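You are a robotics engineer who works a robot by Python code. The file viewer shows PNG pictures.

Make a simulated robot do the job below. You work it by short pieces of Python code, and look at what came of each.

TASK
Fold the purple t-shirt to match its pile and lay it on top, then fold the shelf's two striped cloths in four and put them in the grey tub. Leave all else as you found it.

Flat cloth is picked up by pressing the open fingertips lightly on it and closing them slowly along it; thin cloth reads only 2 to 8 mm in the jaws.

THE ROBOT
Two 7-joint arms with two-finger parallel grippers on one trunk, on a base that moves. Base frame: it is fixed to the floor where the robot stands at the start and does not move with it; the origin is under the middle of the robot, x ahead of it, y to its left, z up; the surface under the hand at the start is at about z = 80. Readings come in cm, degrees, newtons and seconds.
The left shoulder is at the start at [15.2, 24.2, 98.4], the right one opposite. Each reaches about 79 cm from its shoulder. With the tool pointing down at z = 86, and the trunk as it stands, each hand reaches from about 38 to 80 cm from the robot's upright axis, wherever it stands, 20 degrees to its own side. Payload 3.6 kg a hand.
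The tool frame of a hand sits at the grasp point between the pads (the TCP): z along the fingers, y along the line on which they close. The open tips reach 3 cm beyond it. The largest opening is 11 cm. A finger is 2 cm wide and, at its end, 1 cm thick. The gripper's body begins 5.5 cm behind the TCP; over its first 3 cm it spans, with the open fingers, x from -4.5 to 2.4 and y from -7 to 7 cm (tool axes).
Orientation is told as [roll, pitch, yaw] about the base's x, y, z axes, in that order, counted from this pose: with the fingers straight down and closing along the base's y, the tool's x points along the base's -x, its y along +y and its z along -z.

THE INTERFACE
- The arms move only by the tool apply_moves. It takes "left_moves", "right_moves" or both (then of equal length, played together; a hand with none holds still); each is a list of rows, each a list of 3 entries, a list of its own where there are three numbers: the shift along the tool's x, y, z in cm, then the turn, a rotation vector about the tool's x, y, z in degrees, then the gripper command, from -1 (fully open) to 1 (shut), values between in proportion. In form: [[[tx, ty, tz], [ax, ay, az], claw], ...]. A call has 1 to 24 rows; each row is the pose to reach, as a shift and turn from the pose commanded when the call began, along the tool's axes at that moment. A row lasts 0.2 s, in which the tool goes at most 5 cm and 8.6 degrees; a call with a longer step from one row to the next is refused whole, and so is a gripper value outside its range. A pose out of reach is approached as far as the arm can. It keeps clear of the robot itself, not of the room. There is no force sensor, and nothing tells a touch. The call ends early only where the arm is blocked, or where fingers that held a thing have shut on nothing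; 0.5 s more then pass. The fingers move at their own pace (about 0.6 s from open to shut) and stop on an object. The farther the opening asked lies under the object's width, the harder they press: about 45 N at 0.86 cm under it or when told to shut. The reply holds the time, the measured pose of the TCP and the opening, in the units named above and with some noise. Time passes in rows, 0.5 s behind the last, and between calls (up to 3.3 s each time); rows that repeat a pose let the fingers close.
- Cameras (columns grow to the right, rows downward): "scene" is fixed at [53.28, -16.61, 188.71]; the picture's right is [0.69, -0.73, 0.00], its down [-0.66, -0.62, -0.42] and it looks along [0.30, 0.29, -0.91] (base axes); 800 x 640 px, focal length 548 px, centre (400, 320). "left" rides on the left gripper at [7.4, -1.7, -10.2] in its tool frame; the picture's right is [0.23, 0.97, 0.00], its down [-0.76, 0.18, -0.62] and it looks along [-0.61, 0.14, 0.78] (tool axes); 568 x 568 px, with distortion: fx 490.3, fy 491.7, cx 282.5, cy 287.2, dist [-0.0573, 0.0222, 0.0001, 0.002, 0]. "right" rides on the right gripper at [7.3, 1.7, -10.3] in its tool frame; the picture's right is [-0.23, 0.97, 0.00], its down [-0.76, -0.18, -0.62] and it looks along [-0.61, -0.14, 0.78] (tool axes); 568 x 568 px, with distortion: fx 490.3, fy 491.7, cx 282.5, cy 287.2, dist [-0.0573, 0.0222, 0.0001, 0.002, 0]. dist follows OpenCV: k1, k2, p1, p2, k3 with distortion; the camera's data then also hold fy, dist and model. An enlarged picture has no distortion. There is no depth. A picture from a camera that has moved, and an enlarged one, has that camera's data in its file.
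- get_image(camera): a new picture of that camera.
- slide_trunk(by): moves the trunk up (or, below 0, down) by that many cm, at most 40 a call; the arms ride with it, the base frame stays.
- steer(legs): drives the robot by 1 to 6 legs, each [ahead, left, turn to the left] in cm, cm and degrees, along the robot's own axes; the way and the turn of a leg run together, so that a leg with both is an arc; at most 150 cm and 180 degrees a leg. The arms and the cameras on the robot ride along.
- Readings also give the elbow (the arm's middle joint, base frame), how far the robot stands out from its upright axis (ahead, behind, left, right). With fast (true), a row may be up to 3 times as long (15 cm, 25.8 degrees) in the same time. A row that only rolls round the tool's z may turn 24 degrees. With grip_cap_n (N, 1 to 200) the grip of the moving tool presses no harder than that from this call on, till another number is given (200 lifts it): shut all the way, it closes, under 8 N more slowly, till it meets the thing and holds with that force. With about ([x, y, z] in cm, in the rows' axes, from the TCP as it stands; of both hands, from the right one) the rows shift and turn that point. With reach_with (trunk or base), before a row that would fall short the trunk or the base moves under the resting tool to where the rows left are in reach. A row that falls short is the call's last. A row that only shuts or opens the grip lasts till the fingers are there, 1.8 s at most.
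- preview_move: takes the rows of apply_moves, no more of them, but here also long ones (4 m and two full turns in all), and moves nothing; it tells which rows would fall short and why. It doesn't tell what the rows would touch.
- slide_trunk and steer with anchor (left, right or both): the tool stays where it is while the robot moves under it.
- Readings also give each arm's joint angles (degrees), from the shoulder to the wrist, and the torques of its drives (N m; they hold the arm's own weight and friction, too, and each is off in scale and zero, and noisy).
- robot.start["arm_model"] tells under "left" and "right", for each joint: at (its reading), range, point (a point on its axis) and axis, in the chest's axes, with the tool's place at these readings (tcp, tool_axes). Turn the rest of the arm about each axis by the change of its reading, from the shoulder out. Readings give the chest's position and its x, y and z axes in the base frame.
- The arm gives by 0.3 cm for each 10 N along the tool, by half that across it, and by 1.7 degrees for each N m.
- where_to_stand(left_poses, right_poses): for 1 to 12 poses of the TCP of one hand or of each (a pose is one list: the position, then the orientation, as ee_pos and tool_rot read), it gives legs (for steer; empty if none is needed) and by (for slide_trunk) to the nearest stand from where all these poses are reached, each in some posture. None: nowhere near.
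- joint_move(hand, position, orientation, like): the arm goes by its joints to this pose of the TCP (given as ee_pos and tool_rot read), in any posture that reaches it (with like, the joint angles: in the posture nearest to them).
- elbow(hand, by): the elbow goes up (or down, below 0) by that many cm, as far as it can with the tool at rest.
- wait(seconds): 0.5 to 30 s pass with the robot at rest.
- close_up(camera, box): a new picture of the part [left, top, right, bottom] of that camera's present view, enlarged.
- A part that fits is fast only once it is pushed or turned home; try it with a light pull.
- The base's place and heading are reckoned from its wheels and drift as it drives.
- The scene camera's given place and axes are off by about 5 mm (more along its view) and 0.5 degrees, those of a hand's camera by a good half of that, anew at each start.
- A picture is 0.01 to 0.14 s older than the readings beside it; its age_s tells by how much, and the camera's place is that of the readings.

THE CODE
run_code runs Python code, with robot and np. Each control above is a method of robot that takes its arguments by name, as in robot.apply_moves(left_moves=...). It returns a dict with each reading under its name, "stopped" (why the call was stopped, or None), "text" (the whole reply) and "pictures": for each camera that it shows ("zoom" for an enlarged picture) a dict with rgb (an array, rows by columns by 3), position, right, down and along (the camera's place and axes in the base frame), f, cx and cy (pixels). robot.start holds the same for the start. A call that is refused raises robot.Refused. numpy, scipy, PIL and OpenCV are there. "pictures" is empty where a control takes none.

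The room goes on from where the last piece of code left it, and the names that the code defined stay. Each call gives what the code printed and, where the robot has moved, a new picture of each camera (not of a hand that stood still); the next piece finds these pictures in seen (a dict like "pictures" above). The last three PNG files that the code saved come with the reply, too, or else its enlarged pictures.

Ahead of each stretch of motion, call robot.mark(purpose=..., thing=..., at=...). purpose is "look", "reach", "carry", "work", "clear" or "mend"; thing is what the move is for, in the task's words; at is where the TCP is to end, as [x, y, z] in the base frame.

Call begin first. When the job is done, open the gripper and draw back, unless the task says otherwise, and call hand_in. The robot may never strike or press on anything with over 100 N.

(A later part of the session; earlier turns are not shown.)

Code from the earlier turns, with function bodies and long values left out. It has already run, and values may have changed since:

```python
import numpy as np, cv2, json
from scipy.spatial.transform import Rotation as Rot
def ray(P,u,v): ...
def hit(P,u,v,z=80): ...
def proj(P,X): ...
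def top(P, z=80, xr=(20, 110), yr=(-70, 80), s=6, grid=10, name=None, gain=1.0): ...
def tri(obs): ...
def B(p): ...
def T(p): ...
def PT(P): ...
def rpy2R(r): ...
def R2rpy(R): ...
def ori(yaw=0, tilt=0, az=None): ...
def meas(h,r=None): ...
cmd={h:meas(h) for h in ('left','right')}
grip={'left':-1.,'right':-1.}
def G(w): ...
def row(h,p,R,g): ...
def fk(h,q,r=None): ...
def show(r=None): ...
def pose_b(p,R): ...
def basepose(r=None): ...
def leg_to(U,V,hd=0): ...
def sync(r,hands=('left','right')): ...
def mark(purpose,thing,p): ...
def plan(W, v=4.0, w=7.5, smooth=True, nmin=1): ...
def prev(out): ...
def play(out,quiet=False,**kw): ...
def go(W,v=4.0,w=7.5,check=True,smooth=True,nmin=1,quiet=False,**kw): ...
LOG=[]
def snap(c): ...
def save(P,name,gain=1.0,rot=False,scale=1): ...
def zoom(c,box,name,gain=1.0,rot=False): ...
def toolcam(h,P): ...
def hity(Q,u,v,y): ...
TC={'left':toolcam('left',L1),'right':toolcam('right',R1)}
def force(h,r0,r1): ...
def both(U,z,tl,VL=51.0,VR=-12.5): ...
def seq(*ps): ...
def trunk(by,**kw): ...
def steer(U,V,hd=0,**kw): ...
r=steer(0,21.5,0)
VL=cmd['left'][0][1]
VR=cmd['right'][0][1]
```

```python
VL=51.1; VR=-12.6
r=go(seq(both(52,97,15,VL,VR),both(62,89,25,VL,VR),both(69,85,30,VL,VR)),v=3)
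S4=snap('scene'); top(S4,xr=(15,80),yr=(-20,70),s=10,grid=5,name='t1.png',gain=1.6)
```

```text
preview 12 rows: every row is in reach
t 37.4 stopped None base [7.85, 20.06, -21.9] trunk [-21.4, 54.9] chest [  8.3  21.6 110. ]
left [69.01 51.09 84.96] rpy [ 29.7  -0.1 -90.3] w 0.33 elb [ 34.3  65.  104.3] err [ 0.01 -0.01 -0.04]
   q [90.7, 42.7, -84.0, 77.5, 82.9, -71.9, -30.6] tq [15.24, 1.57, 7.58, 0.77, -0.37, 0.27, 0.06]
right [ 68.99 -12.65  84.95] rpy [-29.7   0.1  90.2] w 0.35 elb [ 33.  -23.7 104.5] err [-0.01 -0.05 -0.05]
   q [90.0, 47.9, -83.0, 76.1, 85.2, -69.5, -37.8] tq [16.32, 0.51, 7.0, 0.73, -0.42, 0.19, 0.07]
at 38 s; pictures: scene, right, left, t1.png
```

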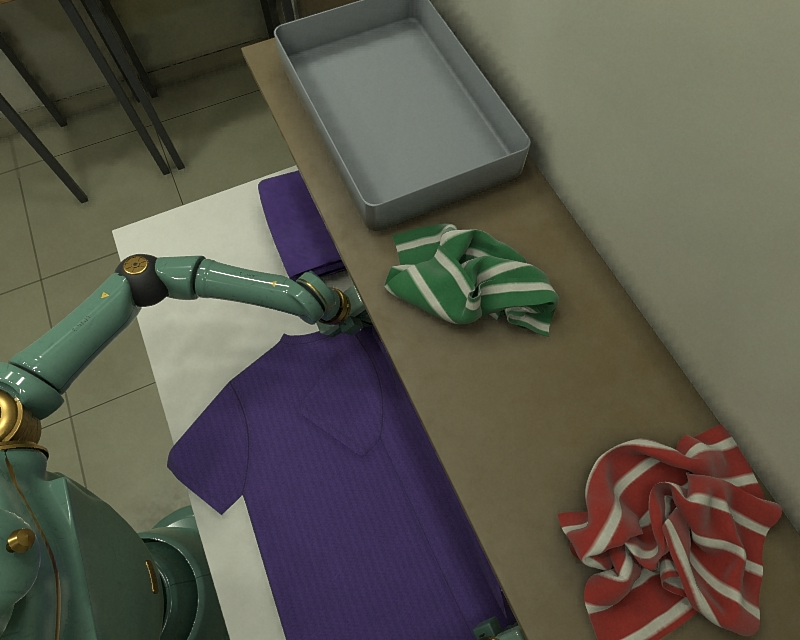

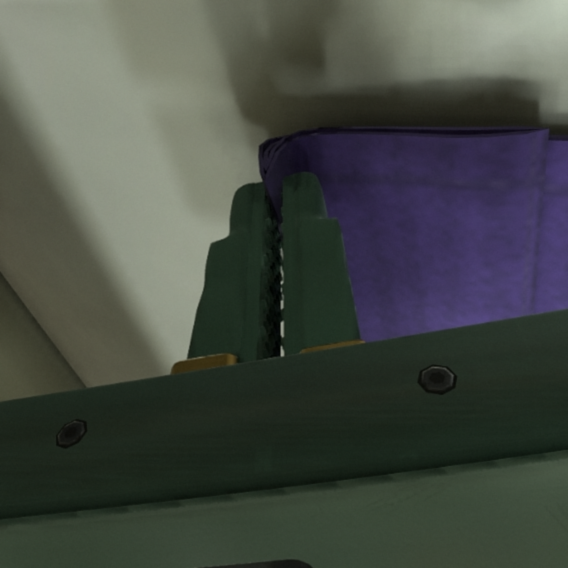

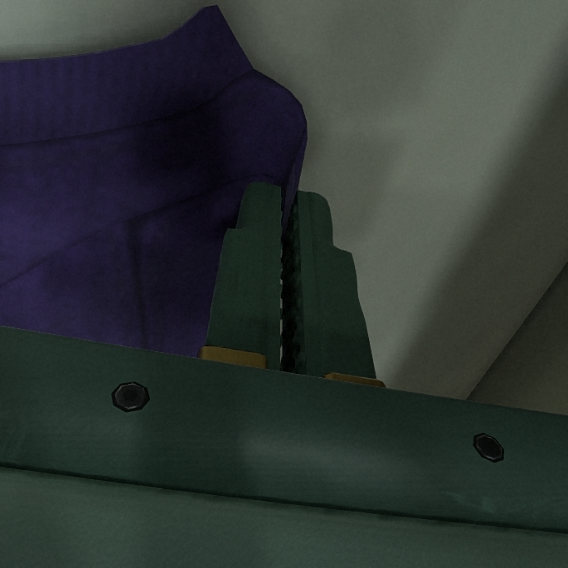

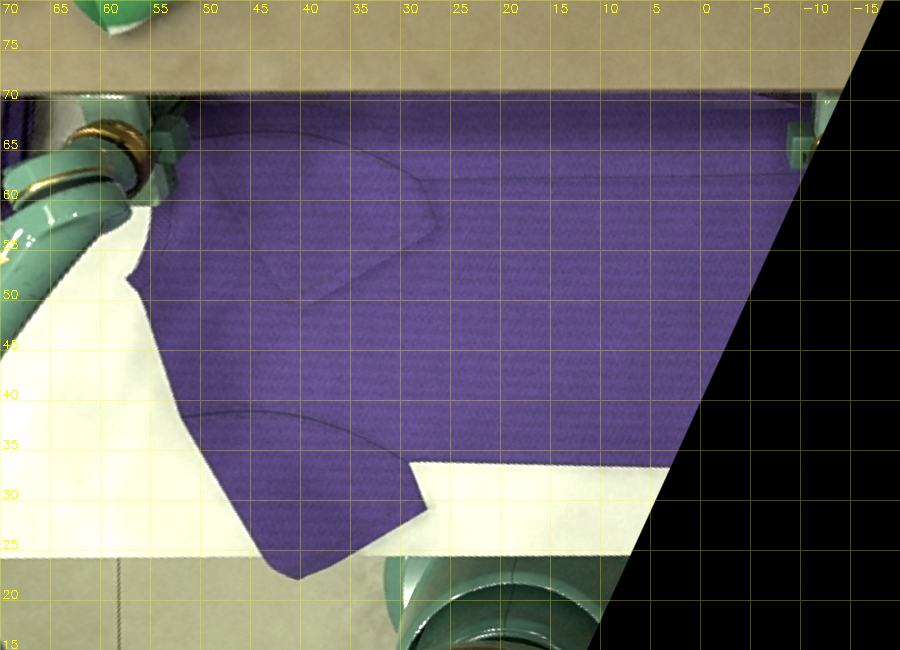

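```python
r=go(seq(both(73.3,84.2,30,VL,VR)),v=2,quiet=True)
mark('clear','purple t-shirt',[68,51,92])
g=G(2.6)
def bothg(U,z,tl,g): 
    d=both(U,z,tl,VL,VR); return {h:(d[h][0],d[h][1],g) for h in d}
o1=plan(seq(bothg(74.0,84.6,30,g)),nmin=3)
for h in o1: o1[h]+=[o1[h][-1]]+[bothg(73.3,86.5,30,g)[h],bothg(71,89,30,g)[h],bothg(67,90.5,28,g)[h],bothg(63,91,24,g)[h],bothg(59,91,20,g)[h]]
if prev(o1): play(o1)
S4=snap('scene'); top(S4,xr=(15,80),yr=(-20,70),s=10,grid=5,name='t1.png',gain=1.6)
```

```text
preview 3 rows: every row is in reach
preview 9 rows: every row is in reach
t 47.5 stopped None base [7.85, 20.06, -21.9] trunk [-21.4, 54.9] chest [  8.3  21.6 110.1]
left [59.02 51.17 90.96] rpy [ 19.9  -0.1 -89.8] w 2.64 elb [ 30.2  69.7 108.3] err [ 0.02  0.07 -0.04]
   q [98.8, 54.7, -85.1, 100.7, 100.7, -92.7, -15.2] tq [12.55, 0.06, 8.07, -0.04, -0.26, 0.14, 0.0]
right [ 59.01 -12.59  90.98] rpy [-20.1   0.2  89.8] w 2.55 elb [ 28.2 -28.3 108.4] err [ 0.01  0.01 -0.02]
   q [98.5, 60.8, -84.8, 99.4, 101.4, -90.3, -22.9] tq [13.38, -0.5, 7.04, 0.33, -0.21, -0.05, 0.04]
at 48 s; pictures: scene, right, left, t1.png
```

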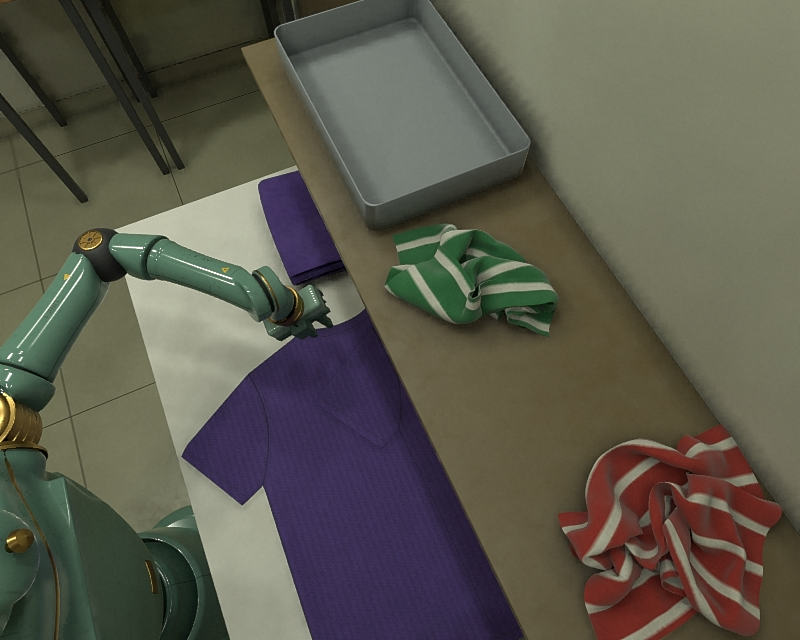

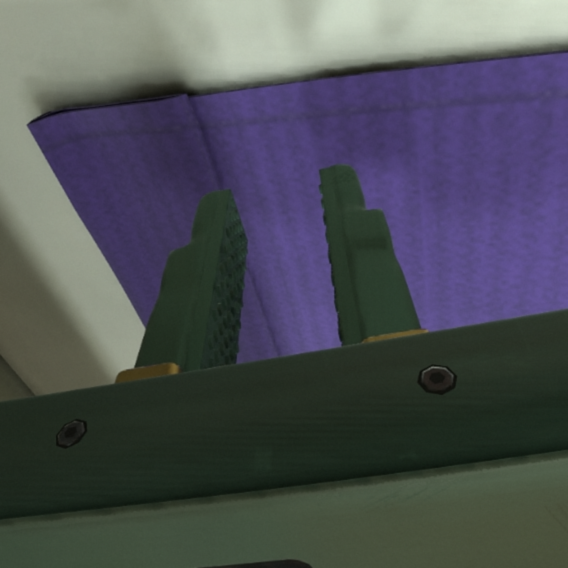

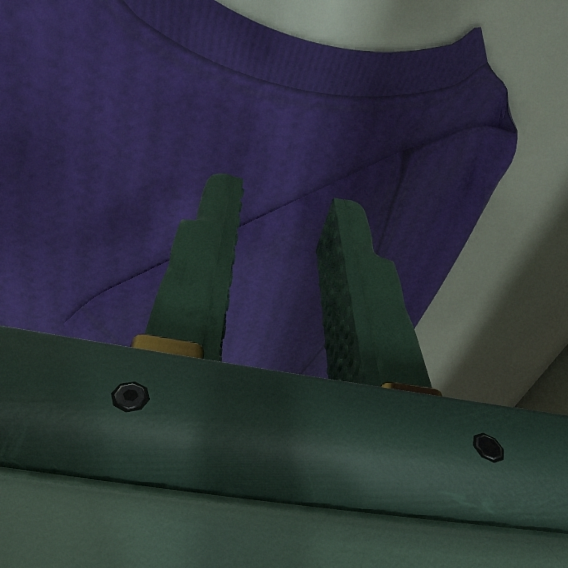

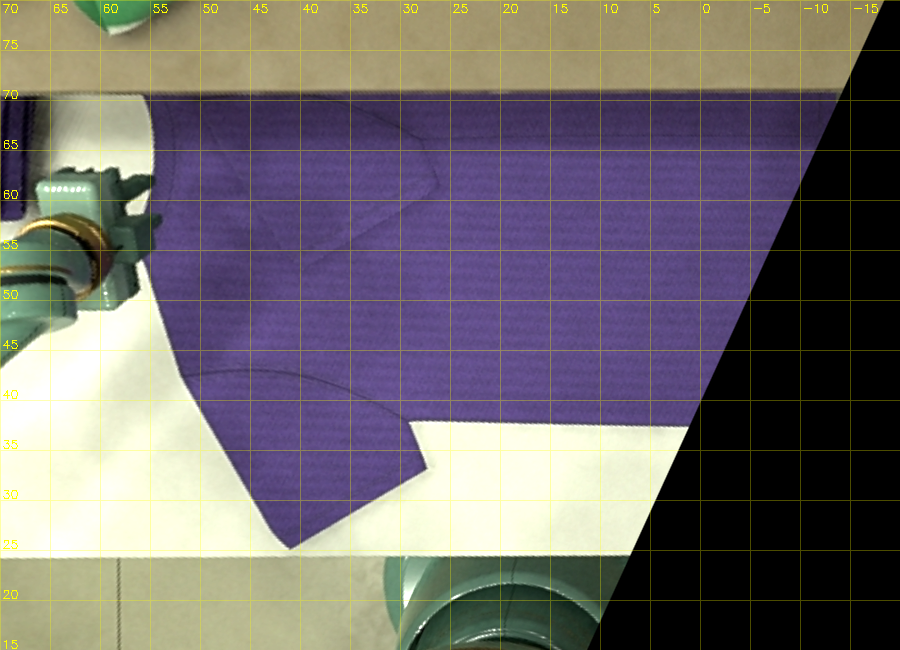

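```python
L4=snap('left'); R4=snap('right')
print('fold L',[hit(L4,u,v,80.5).round(1) for u,v in [(516,135),(415,328),(480,28)]])
print('fold R',[hit(R4,u,v,80.4).round(1) for u,v in [(28,123),(145,322),(187,95),(567,52)]])
print([hit(S4,u,v,80.2).round(1) for u,v in [(182,456),(242,505),(263,485),(314,638),(249,374)]])
g=G(3.2)
def LR(pl,pr,tl=0,g=1,tr=None): return {'left':(np.array(pl,float),ori(-90,tl,0),g),'right':(np.array(pr,float),ori(90,tl if tr is None else tr,0),g)}
for tl in (0,-10,-20):
    print(tl,end=' '); prev(plan(seq(LR([30,42,88],[41,-12.5,88],tl,g),LR([27.8,41,83],[39.6,-12.5,83],tl,g))))
```

```text
fold L [array([76.8, 51.7, 80.5]), array([77.1, 36.6, 80.5]), array([71.2, 56.3, 80.5])]
fold R [array([ 78.1, -14.1,  80.4]), array([77.4,  1.2, 80.4]), array([ 67.3, -14.3,  80.4]), array([ 52. , -14.1,  80.4])]
[array([25.4, 40.9, 80.2]), array([33.2, 27.3, 80.2]), array([38. , 29.1, 80.2]), array([37.8,  1.2, 80.2]), array([42.5, 51.6, 80.2])]
0 preview 11 rows: left hand would fall short: row 7, 8, 9, 10, 11 (row 7: joint 4 at its end (1 is at the shoulder); short by 1.8 cm and 1.0 degrees; the last pose is in reach with the trunk moved by 10.0 cm; with reach_with the robot looks for a place from which the rows are in reach)
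-10 preview 11 rows: left hand would fall short: row 9, 10, 11 (row 9: joint 4 at its end (1 is at the shoulder); short by 0.9 cm and 1.0 degrees; the last pose is in reach with the trunk moved by 5.0 cm; with reach_with the robot looks for a place from which the rows are in reach)
-20 preview 11 rows: every row is in reach
at 48 s; pictures: scene
```

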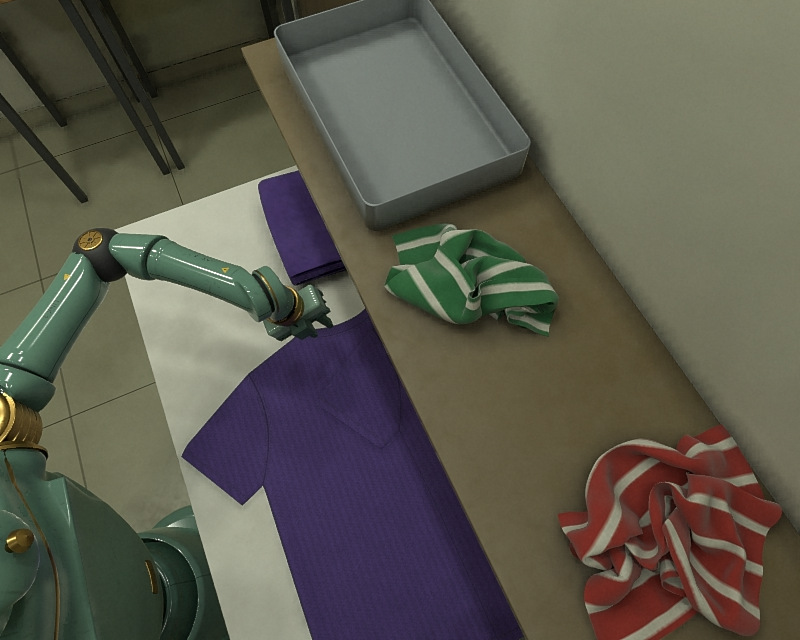

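```python
mark('reach','purple t-shirt',[28.6,40.6,83])
r=steer(-6.5,21,0)
g=G(3.4)
r=go(seq(LR([36,43,89],[45,-12.6,89],5,g),LR([28.7,40.6,85.5],[40.7,-12.5,85.5],0,g)))
L5=snap('left'); R5=snap('right')
```

```text
leg [-6.26, -0.53, -0.1] base [-6.71 20.86  0.2 ]
t 49.0 stopped None base [1.59, 21.86, -21.8] trunk [-21.5, 54.9] chest [  2.1  20.9 110.1]
left [52.93 50.44 90.91] rpy [ 19.9  -0.1 -89.9] w 2.64 elb [ 24.1  68.9 108.2] err [0. 0. 0.]
   q [98.8, 54.6, -85.1, 100.6, 100.7, -92.7, -15.2] tq [13.06, 0.33, 8.16, 0.07, -0.12, 0.01, 0.03]
right [ 52.77 -13.3   90.93] rpy [-20.1   0.2  89.7] w 2.55 elb [ 21.8 -28.9 108.4] err [0. 0. 0.]
   q [98.5, 60.8, -84.8, 99.4, 101.4, -90.3, -22.9] tq [13.3, -0.63, 7.24, 0.13, -0.16, -0.11, 0.04]
preview 7 rows: every row is in reach
t 50.8 stopped None base [1.59, 21.86, -21.8] trunk [-21.5, 54.9] chest [  2.   21.  110.1]
left [28.61 40.63 85.51] rpy [  0.    0.1 -89.8] w 3.23 elb [ 24.   69.  107.6] err [-0.09  0.03  0.01]
   q [98.8, 54.6, -97.5, 140.9, 111.3, -102.7, 28.8] tq [9.47, 0.07, 6.29, 0.66, 0.16, 0.09, 0.02]
right [ 40.62 -12.58  85.51] rpy [-0.2 -0.2 90. ] w 3.26 elb [ 18.3 -31.  107.8] err [-0.08 -0.08  0.01]
   q [96.0, 68.1, -90.5, 113.0, 115.7, -101.0, -13.3] tq [11.57, -0.37, 6.45, 0.75, 0.08, -0.25, 0.1]
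at 51 s; pictures: scene, right, left
```

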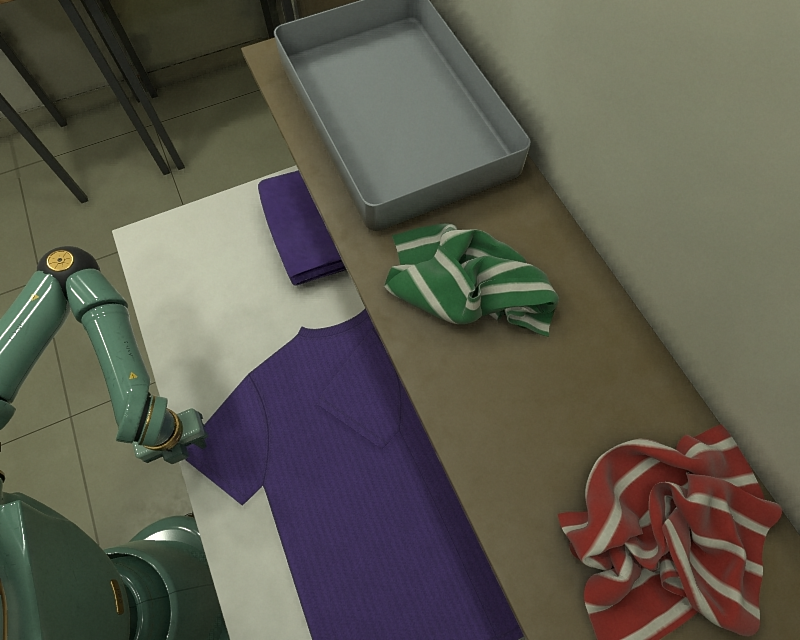

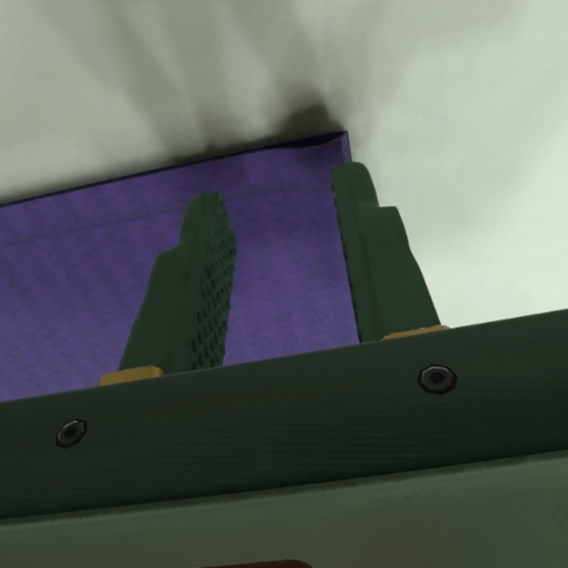

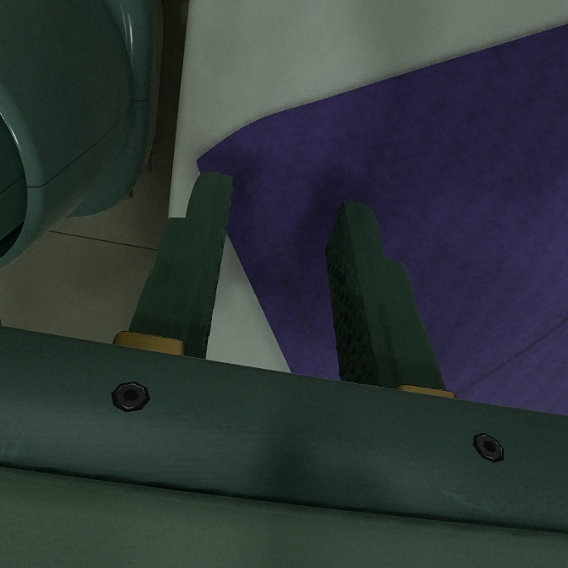

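```python
from scipy.optimize import least_squares
obs={'left':[(459,226,1,5.5),(435,271,-1,5.5),(101,149,1,-5.5),(101,208,-1,-5.5),(362,206,1,2.245),(344,254,-1,2.245),(212,171,1,-2.245),(344,201,1,1.615),(325,250,-1,1.615),(233,175,1,-1.615)],
 'right':[(465,138,1,5.5),(465,200,-1,5.5),(104,219,1,-5.5),(127,265,-1,-5.5),(353,162,1,2.255),(199,196,1,-2.255),(219,245,-1,-2.255),(218,192,1,-1.63),(237,241,-1,-1.63),(332,168,1,1.63)]}
DC={}
for h in obs:
    def res(x):
        Q=dict(TC[h]); Q['position']=TC[h]['position']+x[:3]
        return np.concatenate([proj(Q,np.array([[s*x[3],y+np.sign(y)*x[4],3.0]]))[0]-[u,v] for u,v,s,y in obs[h]])
    s=least_squares(res,[0,0,0,0.9,0]); print(h,s.x.round(2),np.abs(s.fun).max().round(1)); DC[h]=s.x[:3]
def snap(c):
    P=PT(robot.get_image(camera=c)['pictures'][c])
    if c in DC: P['position']=P['position']+meas(c)[1]@DC[c]
    LOG.append((c,P)); return P
def zoom(c,box,name=None,gain=1.0,rot=False):
    Z=PT(robot.close_up(camera=c,box=box)['pictures']['zoom'])
    if c in DC: Z['position']=Z['position']+meas(c)[1]@DC[c]
    if name: save(Z,name,gain,rot)
    return Z
L5=snap('left'); R5=snap('right')
print([hit(L5,u,v,80.2).round(2) for u,v in [(197,160),(260,119),(290,372),(567,25),(172,215)]])
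print([hit(R5,u,v,80.2).round(2) for u,v in [(347,131),(2,207),(352,160)]])
```

```text
left [ 0.29 -0.06 -0.17  0.96  0.11] 1.9
right [-0.05  0.18 -0.28  0.95  0.12] 2.4
[array([25.53, 40.79, 80.2 ]), array([27.35, 42.67, 80.2 ]), array([31.19, 31.12, 80.2 ]), array([35.55, 47.54, 80.2 ]), array([24.89, 38.43, 80.2 ])]
[array([ 38.09, -13.63,  80.2 ]), array([ 50.95, -13.77,  80.2 ]), array([ 38.07, -12.58,  80.2 ])]
at 51 s; pictures: none, as the robot has not moved
```

```python
def pinch(targets,shift=None,n=7,v=1.5,hold=2):
    # targets {h:(p,R)}; descend, then close slowly (with optional shift of the TCP)
    o=plan({h:[(p,R,None)] for h,(p,R) in targets.items()},v=v)
    for h,(p,R) in targets.items():
        p=np.array(p,float); R=o[h][-1][1]; s=np.zeros(3) if not shift else np.array(shift.get(h,[0,0,0]),float); g0=grip[h]
        o[h]+=[(p,R,g0)]*2+[(p+s*(i+1)/n,R,g0+(1-g0)*(i+1)/n) for i in range(n)]+[(p+s,R,1.0)]*hold
    if prev(o): return play(o)
mark('work','purple t-shirt',[30,40.6,82.8])
r=pinch({'left':([28.8,40.6,82.8],None),'right':([40.8,-12.2,82.9],None)},shift={'left':[1.3,0,0],'right':[1.3,0,0]})
```

```text
preview 13 rows: every row is in reach
t 53.5 stopped None base [1.59, 21.86, -21.8] trunk [-21.5, 54.9] chest [  1.9  21.  110.2]
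left [29.92 40.56 83.15] rpy [  0.   -0.1 -90.2] w 0.18 elb [ 24.2  68.6 106.1] err [-0.18 -0.04  0.35]
   q [94.6, 53.8, -97.9, 136.8, 106.5, -100.6, 24.9] tq [8.04, 0.18, 4.49, -0.06, -0.35, -0.16, 0.05]
right [ 42.02 -12.24  83.21] rpy [ 0.  -0.2 90. ] w 0.22 elb [ 19.7 -30.1 106.7] err [-0.08 -0.04  0.31]
   q [92.8, 64.9, -90.5, 108.5, 112.5, -98.0, -15.7] tq [9.54, 0.18, 5.0, 0.25, -0.24, -0.04, 0.04]
at 54 s; pictures: scene, right, left
```

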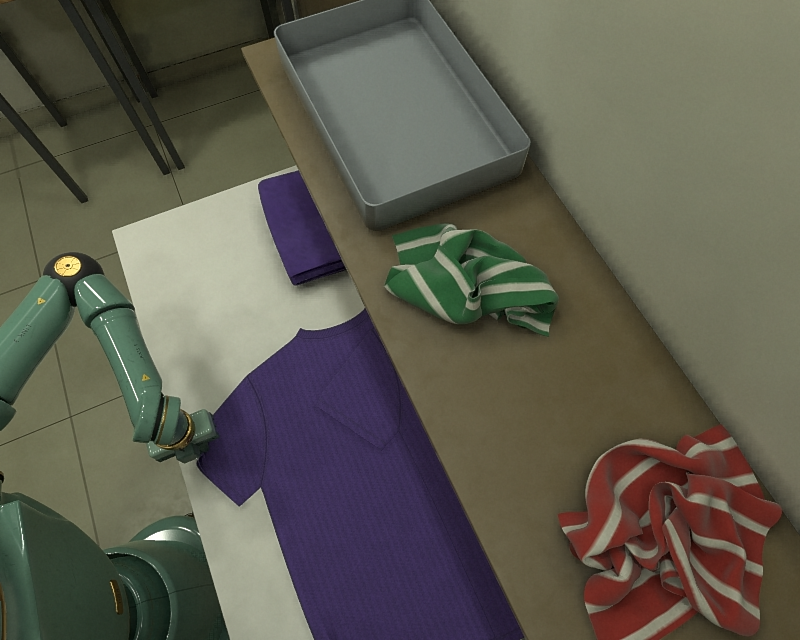

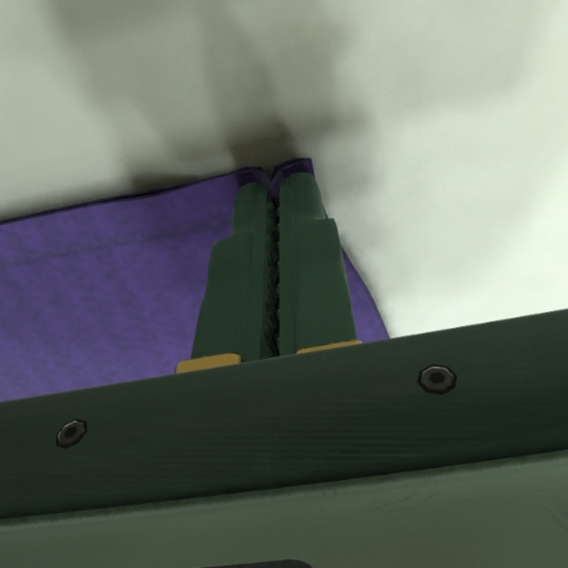

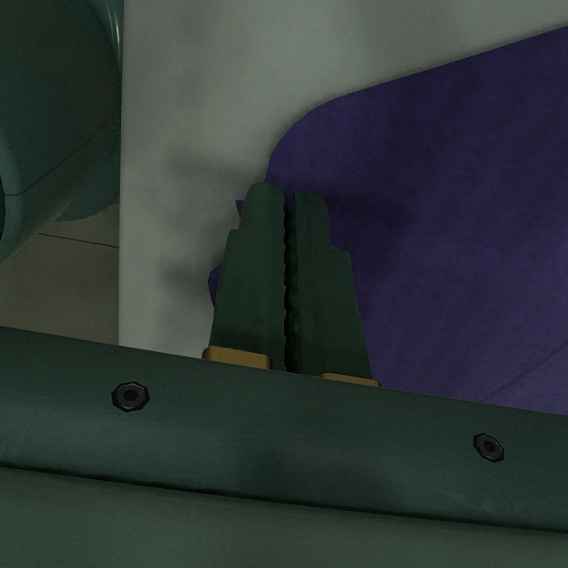

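```python
def tipP(tip,R): return np.asarray(tip,float)-3*R[:,2]
F=49.1
W={'left':[],'right':[]}
for ph in (25,55,90,125,155,172):
    c,s=np.cos(np.radians(ph)),np.sin(np.radians(ph))
    for h,l,V,yw,tl in (('left',19.0,40.6,-90,30),('right',7.0,-12.2,90,25)):
        R=ori(yw,tl*ph/172,0)
        k=1-0.12*s*s
        tip=[F-l*c*k,V,80.2+0.75*l*s+(0.8 if ph>100 else 0.3)]
        W[h].append((tipP(tip,R),R,1))
mark('work','purple t-shirt',W['left'][-1][0])
r=go(W,v=3)
S5=snap('scene'); top(S5,xr=(15,80),yr=(-20,70),s=10,grid=5,name='t1.png',gain=1.6)
```

```text
preview 17 rows: every row is in reach
t 57.5 stopped None base [1.59, 21.86, -21.8] trunk [-21.5, 54.9] chest [  2.1  21.  110.1]
left [66.28 40.62 85.66] rpy [ 29.8   0.1 -90. ] w 0.18 elb [ 32.6  56.3 104.1] err [-0.09  0.02  0.08]
   q [92.0, 26.0, -83.1, 65.3, 81.0, -76.3, -24.8] tq [16.73, 0.66, 7.05, 1.16, -0.32, 0.19, 0.09]
right [ 54.68 -12.24  84.47] rpy [-25.   -0.1  90.1] w 0.22 elb [ 22.6 -28.1 105.2] err [-0.07 -0.04  0.02]
   q [89.1, 58.0, -84.7, 96.8, 86.2, -76.7, -24.8] tq [13.31, 1.37, 6.91, 0.92, -0.41, 0.08, 0.08]
at 58 s; pictures: scene, right, left, t1.png
```

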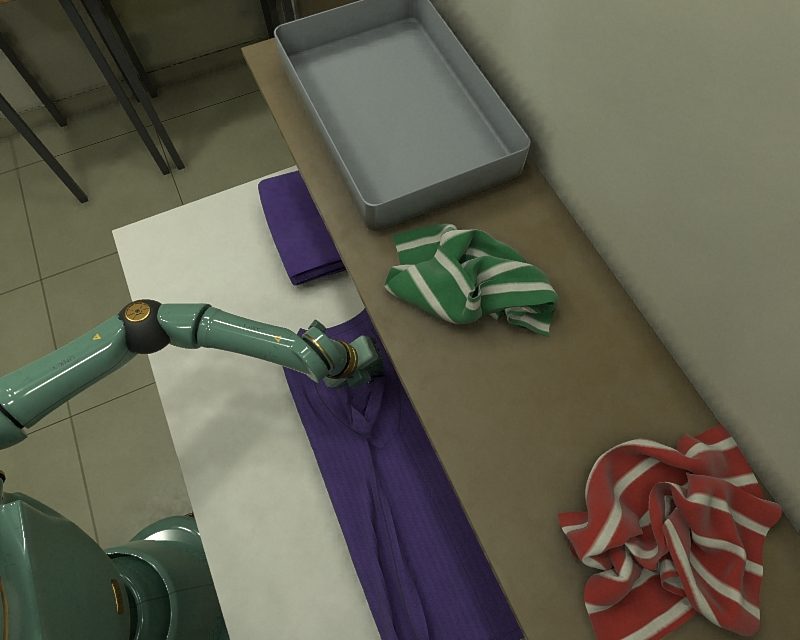

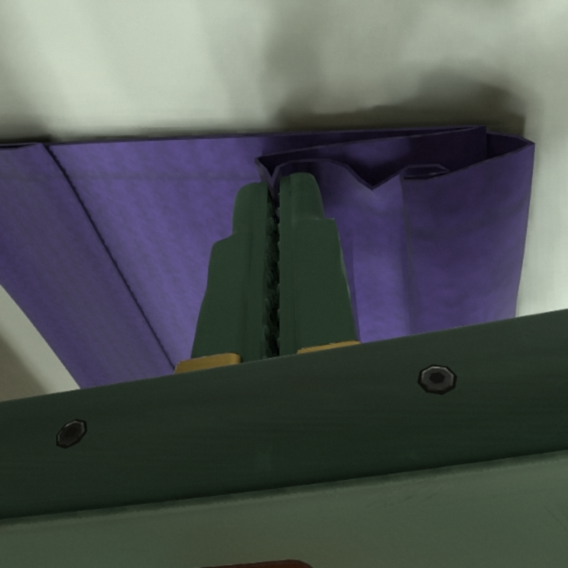

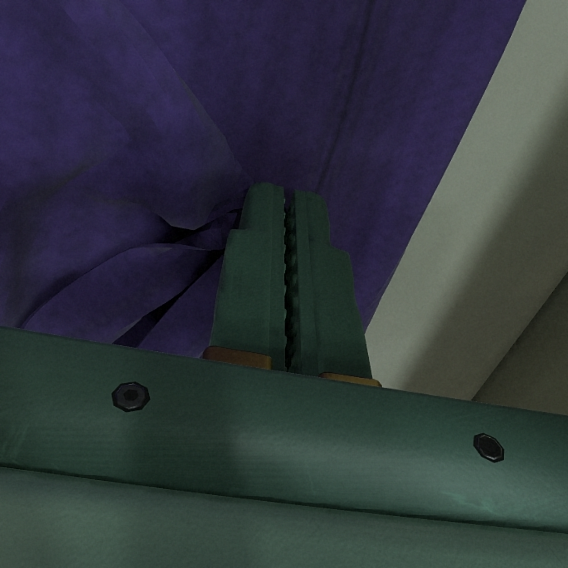

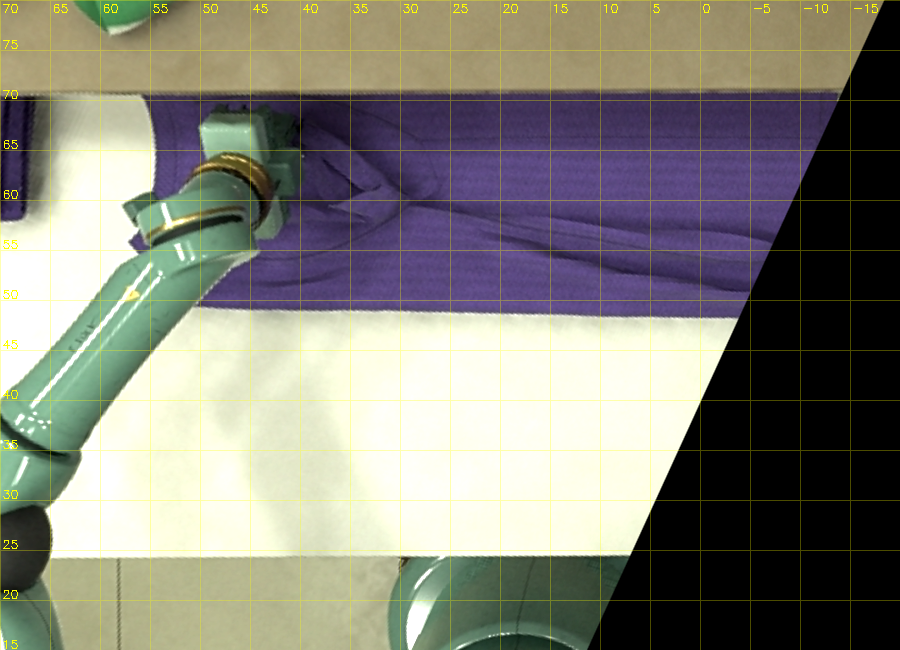

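```python
Z=zoom('scene',[290,330,440,480],'z1.png',2.0)
Z=zoom('right',[220,80,560,330],'z2.png',1.6)
L6=snap('left'); R6=snap('right'); save(L6,'z3.png',2.2)
print([hit(R6,u,v,80.5).round(1) for u,v in [(534,142),(487,128),(47,143),(80,388)]],[hit(L6,u,v,80.5).round(1) for u,v in [(525,3),(367,330)]])
```

```text
[array([ 48.9, -13.7,  80.5]), array([ 50. , -14.1,  80.5]), array([ 66.8, -14.3,  80.5]), array([78.3,  5. , 80.5])] [array([78.1, 47.6, 80.5]), array([77.7, 30.4, 80.5])]
at 58 s; pictures: z1.png, z2.png, z3.png
```

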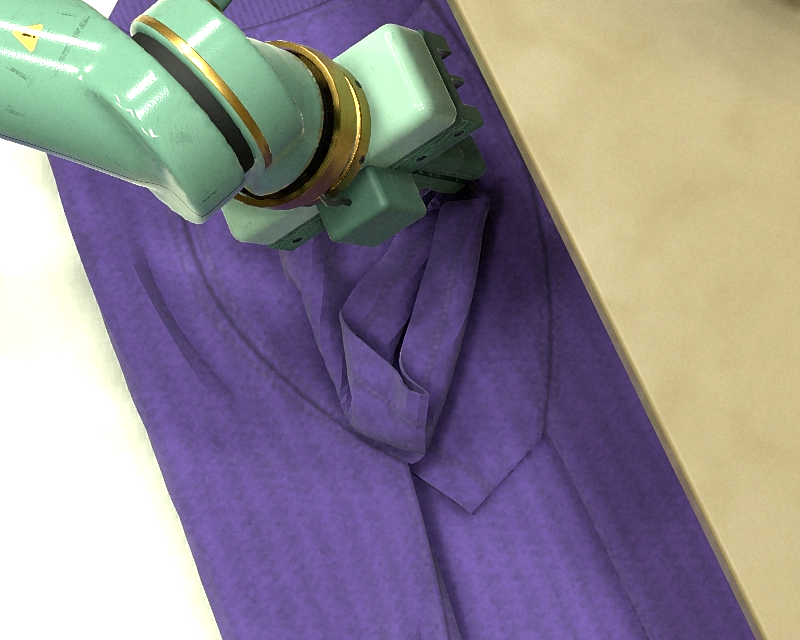

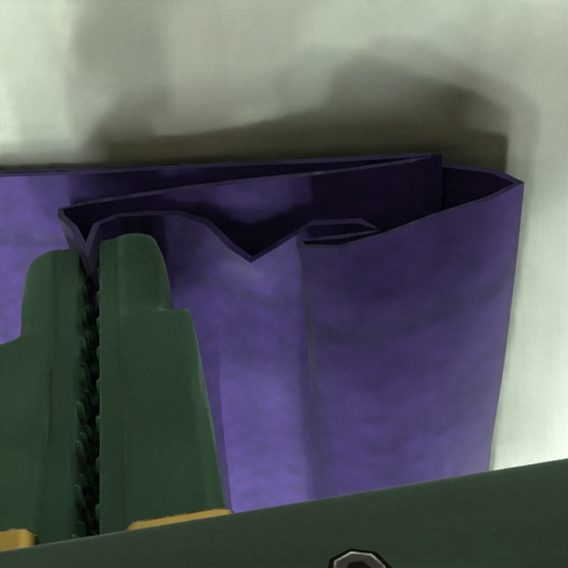

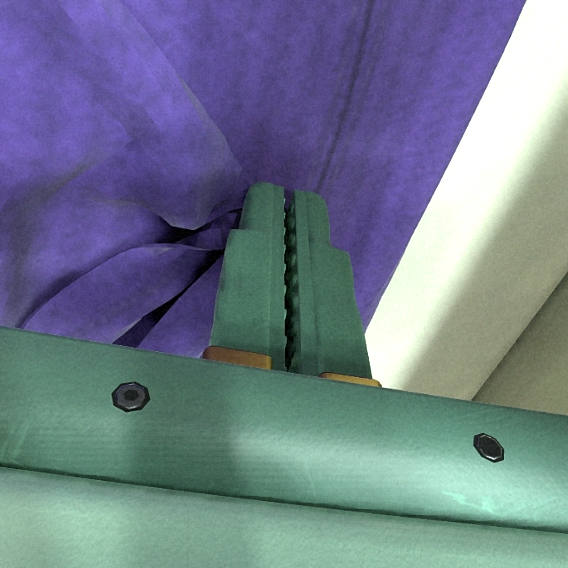

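```python
pl,pr=cmd['left'][0],cmd['right'][0]
mark('work','purple t-shirt',pl+[2.2,0,-1])
r=go({'left':[(pl+[2.2,-0.3,-0.8],)],'right':[(pr+[6.0,-0.2,0],)]},v=1.5)
Z=zoom('scene',[290,330,440,480],'z1.png',2.0)
S5=snap('scene'); top(S5,xr=(35,80),yr=(-20,70),s=10,grid=5,name='t1.png',gain=1.6)
```

```text
preview 5 rows: every row is in reach
t 59.6 stopped None base [1.59, 21.86, -21.8] trunk [-21.5, 54.9] chest [  2.   21.  110.1]
left [68.53 40.3  84.87] rpy [ 29.8   0.  -90. ] w 0.18 elb [ 33.4  53.5 103.8] err [-0.04 -0.    0.09]
   q [91.5, 20.6, -82.0, 54.3, 81.1, -73.0, -31.6] tq [17.39, -0.35, 6.56, 0.8, -0.15, 0.3, 0.01]
right [ 60.69 -12.36  84.53] rpy [-24.9  -0.1  90.1] w 0.22 elb [ 26.5 -24.5 104.6] err [-0.06  0.04  0.08]
   q [89.8, 48.2, -82.6, 78.7, 89.2, -75.6, -34.7] tq [15.51, 0.94, 6.73, 0.97, -0.39, 0.07, 0.07]
at 60 s; pictures: scene, right, left, z1.png, t1.png
```

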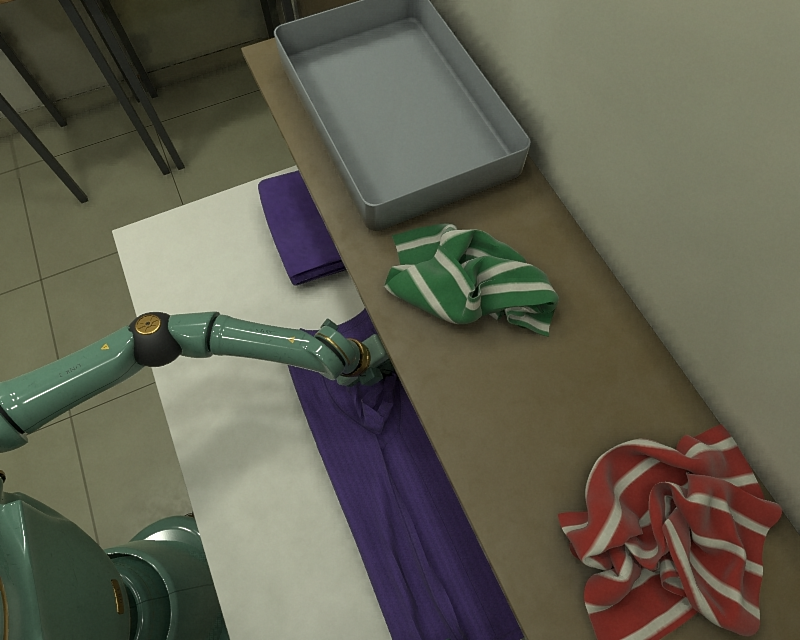

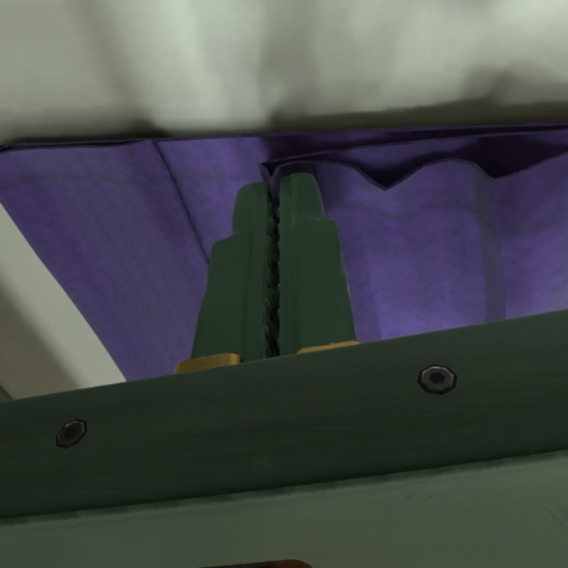

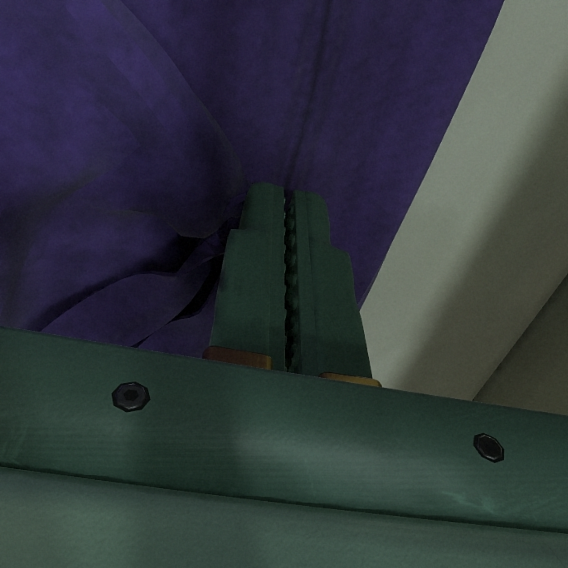

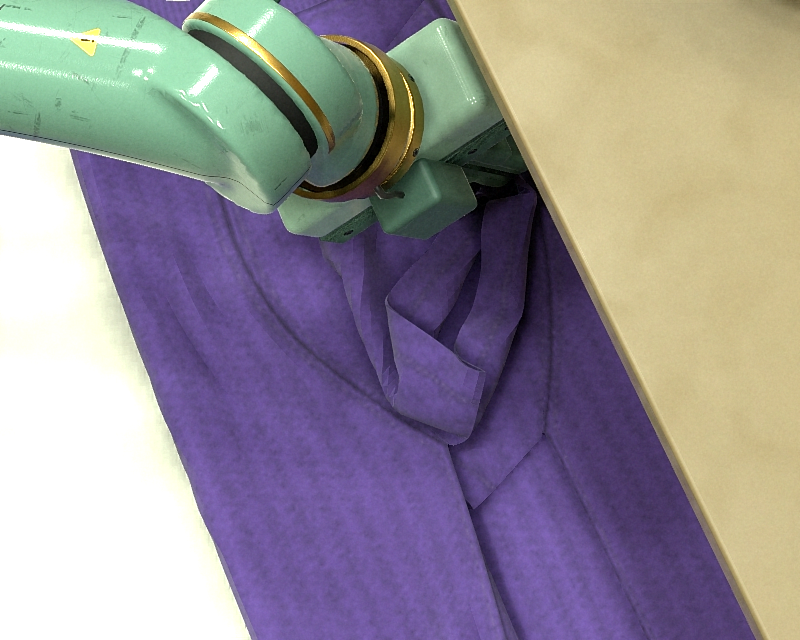

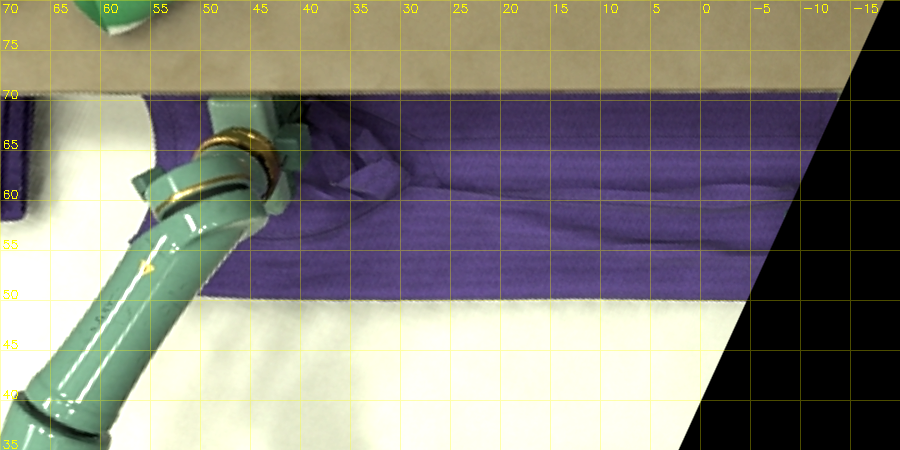

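```python
def release(offs,w=2.6,n=3,after=None,v=4):
    # open to w while shifting by offs[h], then follow 'after' waypoints
    o=plan({h:[(cmd[h][0]+np.array(offs[h],float),None,G(w))] for h in offs},nmin=n)
    for h in o: o[h]+=[o[h][-1]]
    if after:
        sv={h:cmd[h] for h in offs}; sg=dict(grip)
        for h in offs: cmd[h]=o[h][-1][:2]; grip[h]=o[h][-1][2]
        o2=plan(after,v=v)
        for h in offs: cmd[h]=sv[h]; grip[h]=sg[h]; o[h]+=o2[h]
    if prev(o): return play(o)
pl,pr=cmd['left'][0],cmd['right'][0]
mark('clear','purple t-shirt',[56,48,94])
r=release({'left':[0.4,0,0.6],'right':[0.6,0,0.5]},after={'left':[(pl+[-0.5,0,4],),([56,48,94],ori(-90,15,0))],'right':[(pr+[-0.3,0,4],),([56,-12,92],ori(90,15,0))]})
Z=zoom('scene',[290,330,440,480],'z1.png',2.0)
S5=snap('scene'); top(S5,xr=(35,80),yr=(-20,70),s=10,grid=5,name='t1.png',gain=1.6)
```

```text
preview 10 rows: every row is in reach
t 62.2 stopped None base [1.59, 21.86, -21.8] trunk [-21.5, 54.9] chest [  2.   21.  110.2]
left [55.9  47.94 94.  ] rpy [ 15.4   0.1 -90.1] w 2.57 elb [ 27.8  65.3 109.1] err [-0.1  -0.06  0.  ]
   q [101.0, 45.0, -81.4, 88.4, 109.6, -103.1, -15.2] tq [14.52, -0.18, 7.75, -0.27, -0.05, -0.02, 0.08]
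right [ 55.96 -12.01  92.04] rpy [-15.1   0.1  89.9] w 2.62 elb [ 25.6 -25.9 109.1] err [-0.04 -0.01  0.04]
   q [101.1, 51.9, -85.2, 86.3, 108.8, -96.4, -25.6] tq [15.68, -1.24, 6.9, -0.01, -0.07, -0.15, 0.02]
at 62 s; pictures: scene, right, left, z1.png, t1.png
```

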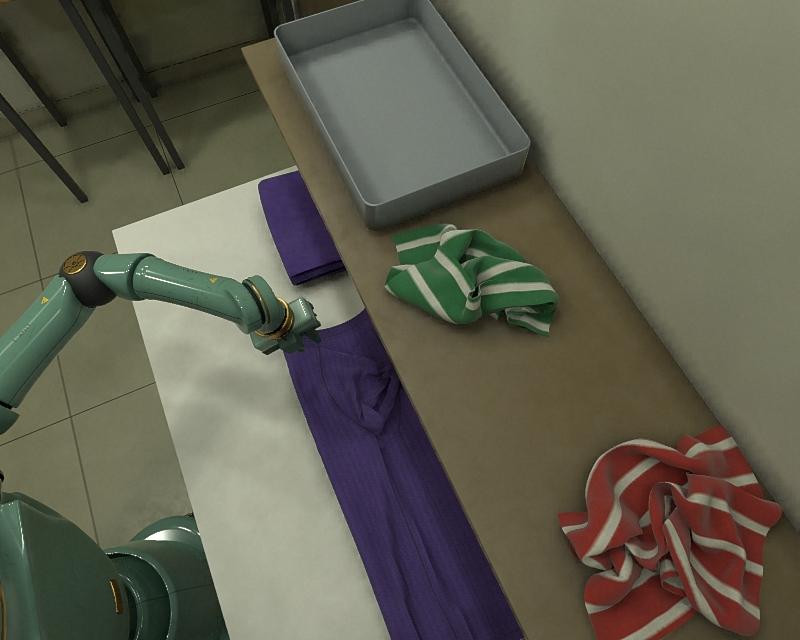

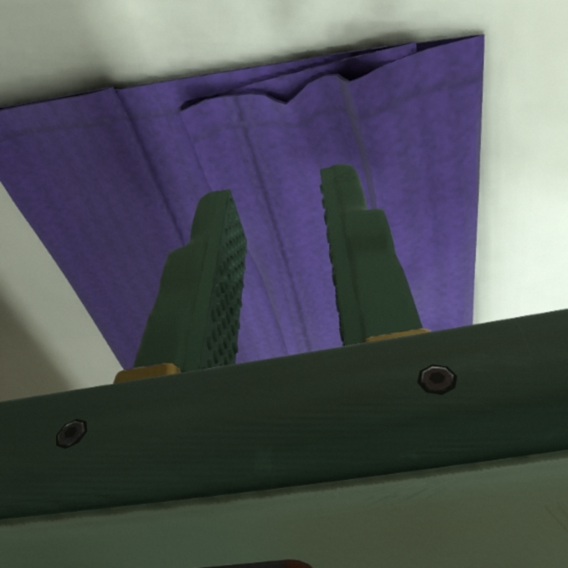

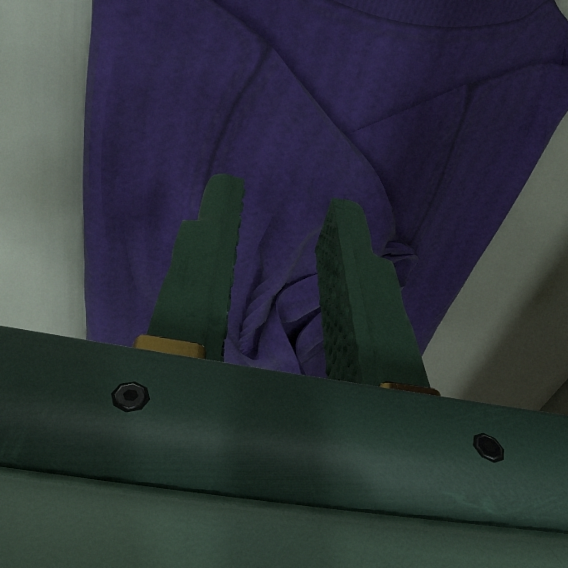

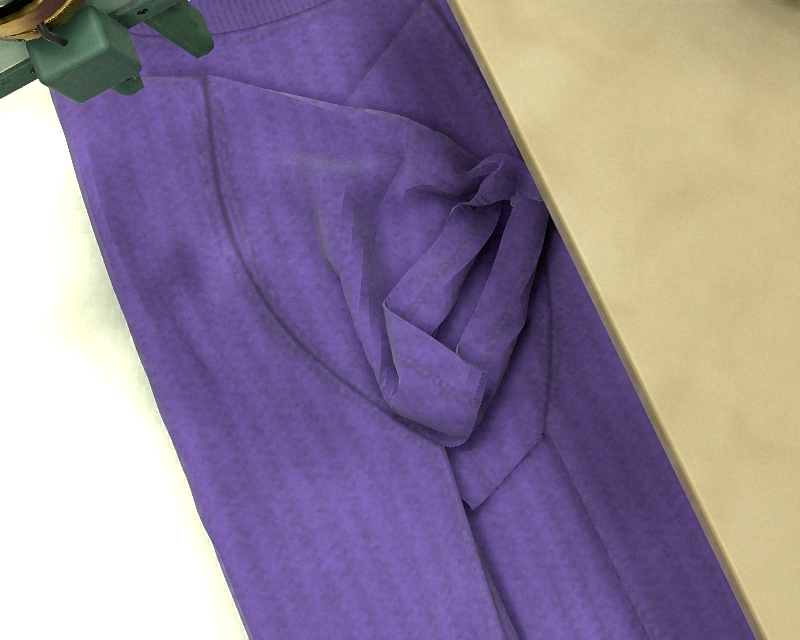

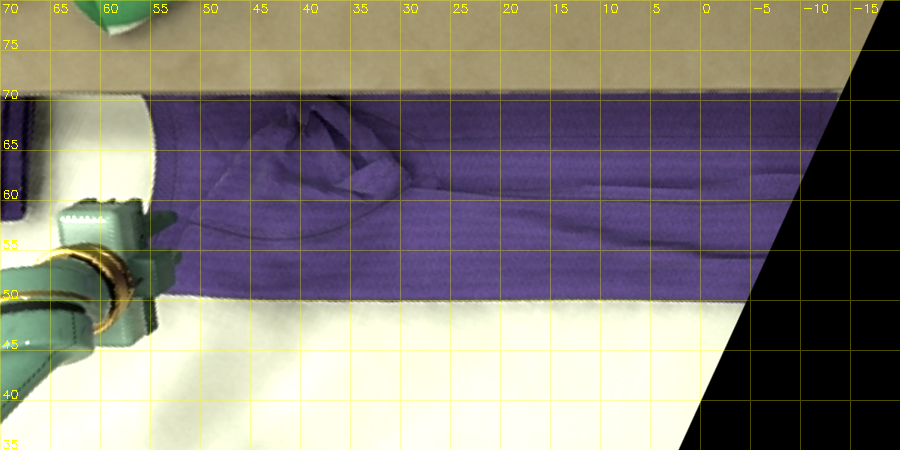

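```python
R7=snap('right'); L7=snap('left')
print('hem',[hit(R7,u,v,80.4).round(1) for u,v in [(484,35),(416,44),(183,107),(114,88),(2,108),(130,368),(474,322)]])
def virt(p,R,base):
    u,v,h=basepose(); Rz=Rot.from_euler('z',h-base[2],degrees=True).as_matrix()
    return Rz@(np.asarray(p,float)-[base[0],base[1],0])+[u,v,0],Rz@R
def vprev(steps,txt=True):
    # steps: list of (base,{h:(p,R,g)})
    hs=list(steps[0][1]); out={h:[(*virt(d[h][0],d[h][1],b),d[h][2]) for b,d in steps] for h in hs}
    r=robot.preview_move(**{h+'_moves':[row(h,*x) for x in out[h]] for h in hs})
    ok=r['text'].startswith('every row')
    if txt: print('   ',r['text'][:420])
    return ok
def HP(tl,tr,Rl,Rr,g=1): return {'left':(tipP(tl,Rl),Rl,g),'right':(tipP(tr,Rr),Rr,g)}
for b0,b1 in [((0,-5,-20),(0,40,-20)),((2,0,-30),(2,45,-30)),((0,-10,0),(0,35,0)),((3,5,-40),(3,50,-40))]:
    print(b0)
    R35=ori(0,35); R55=ori(0,55)
    vprev([(b0,HP([72,-5,90],[52,-12,90],R35,R35,0)),(b0,HP([75,-12,80],[54.3,-12,80],R35,R35,0)),(b0,HP([75,2,96],[54.3,2,96],R55,R55)),(b1,HP([75,47,96],[54.3,47,96],R55,R55)),(b1,HP([75,53,82],[54.3,53,82],R35,R35))])
```

```text
hem [array([ 50.4, -13.9,  80.4]), array([ 52.9, -14. ,  80.4]), array([ 63.9, -13. ,  80.4]), array([ 67.2, -14.5,  80.4]), array([ 74.7, -14.6,  80.4]), array([76.9,  6.8, 80.4]), array([50.7,  1.2, 80.4])]
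(0, -5, -20)
    right hand would fall short: row 5 (row 5: joint 2 at its end (1 is at the shoulder); short by 13.8 cm and 20.0 degrees; no clear posture reaches the last pose from here; it does with the base 0.0 cm ahead and 10.0 to the left; it does with the tool turned by [25.0, -1.0, 17.0] degrees about the base axes; with reach_with the robot looks for a place from which the rows are in reach)
(2, 0, -30)
    right hand would fall short: row 3, 4, 5 (row 3: joint 2 at its end (1 is at the shoulder); short by 0.7 cm and 1.0 degrees; no clear posture reaches the last pose from here; it does with the base 0.0 cm ahead and 10.0 to the left; it does with the tool turned by [24.0, 4.0, 17.0] degrees about the base axes; with reach_with the robot looks for a place from which the rows are in reach)
(0, -10, 0)
    every row is in reach
(3, 5, -40)
    right hand would fall short: row 3, 4, 5 (row 3: joint 2 at its end (1 is at the shoulder); short by 1.8 cm and 2.0 degrees; no clear posture reaches the last pose from here; it does with the base 0.0 cm ahead and 10.0 to the left; it does with the tool turned by [23.0, -15.0, 12.0] degrees about the base axes; with reach_with the robot looks for a place from which the rows are in reach)
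at 62 s; pictures: scene
```

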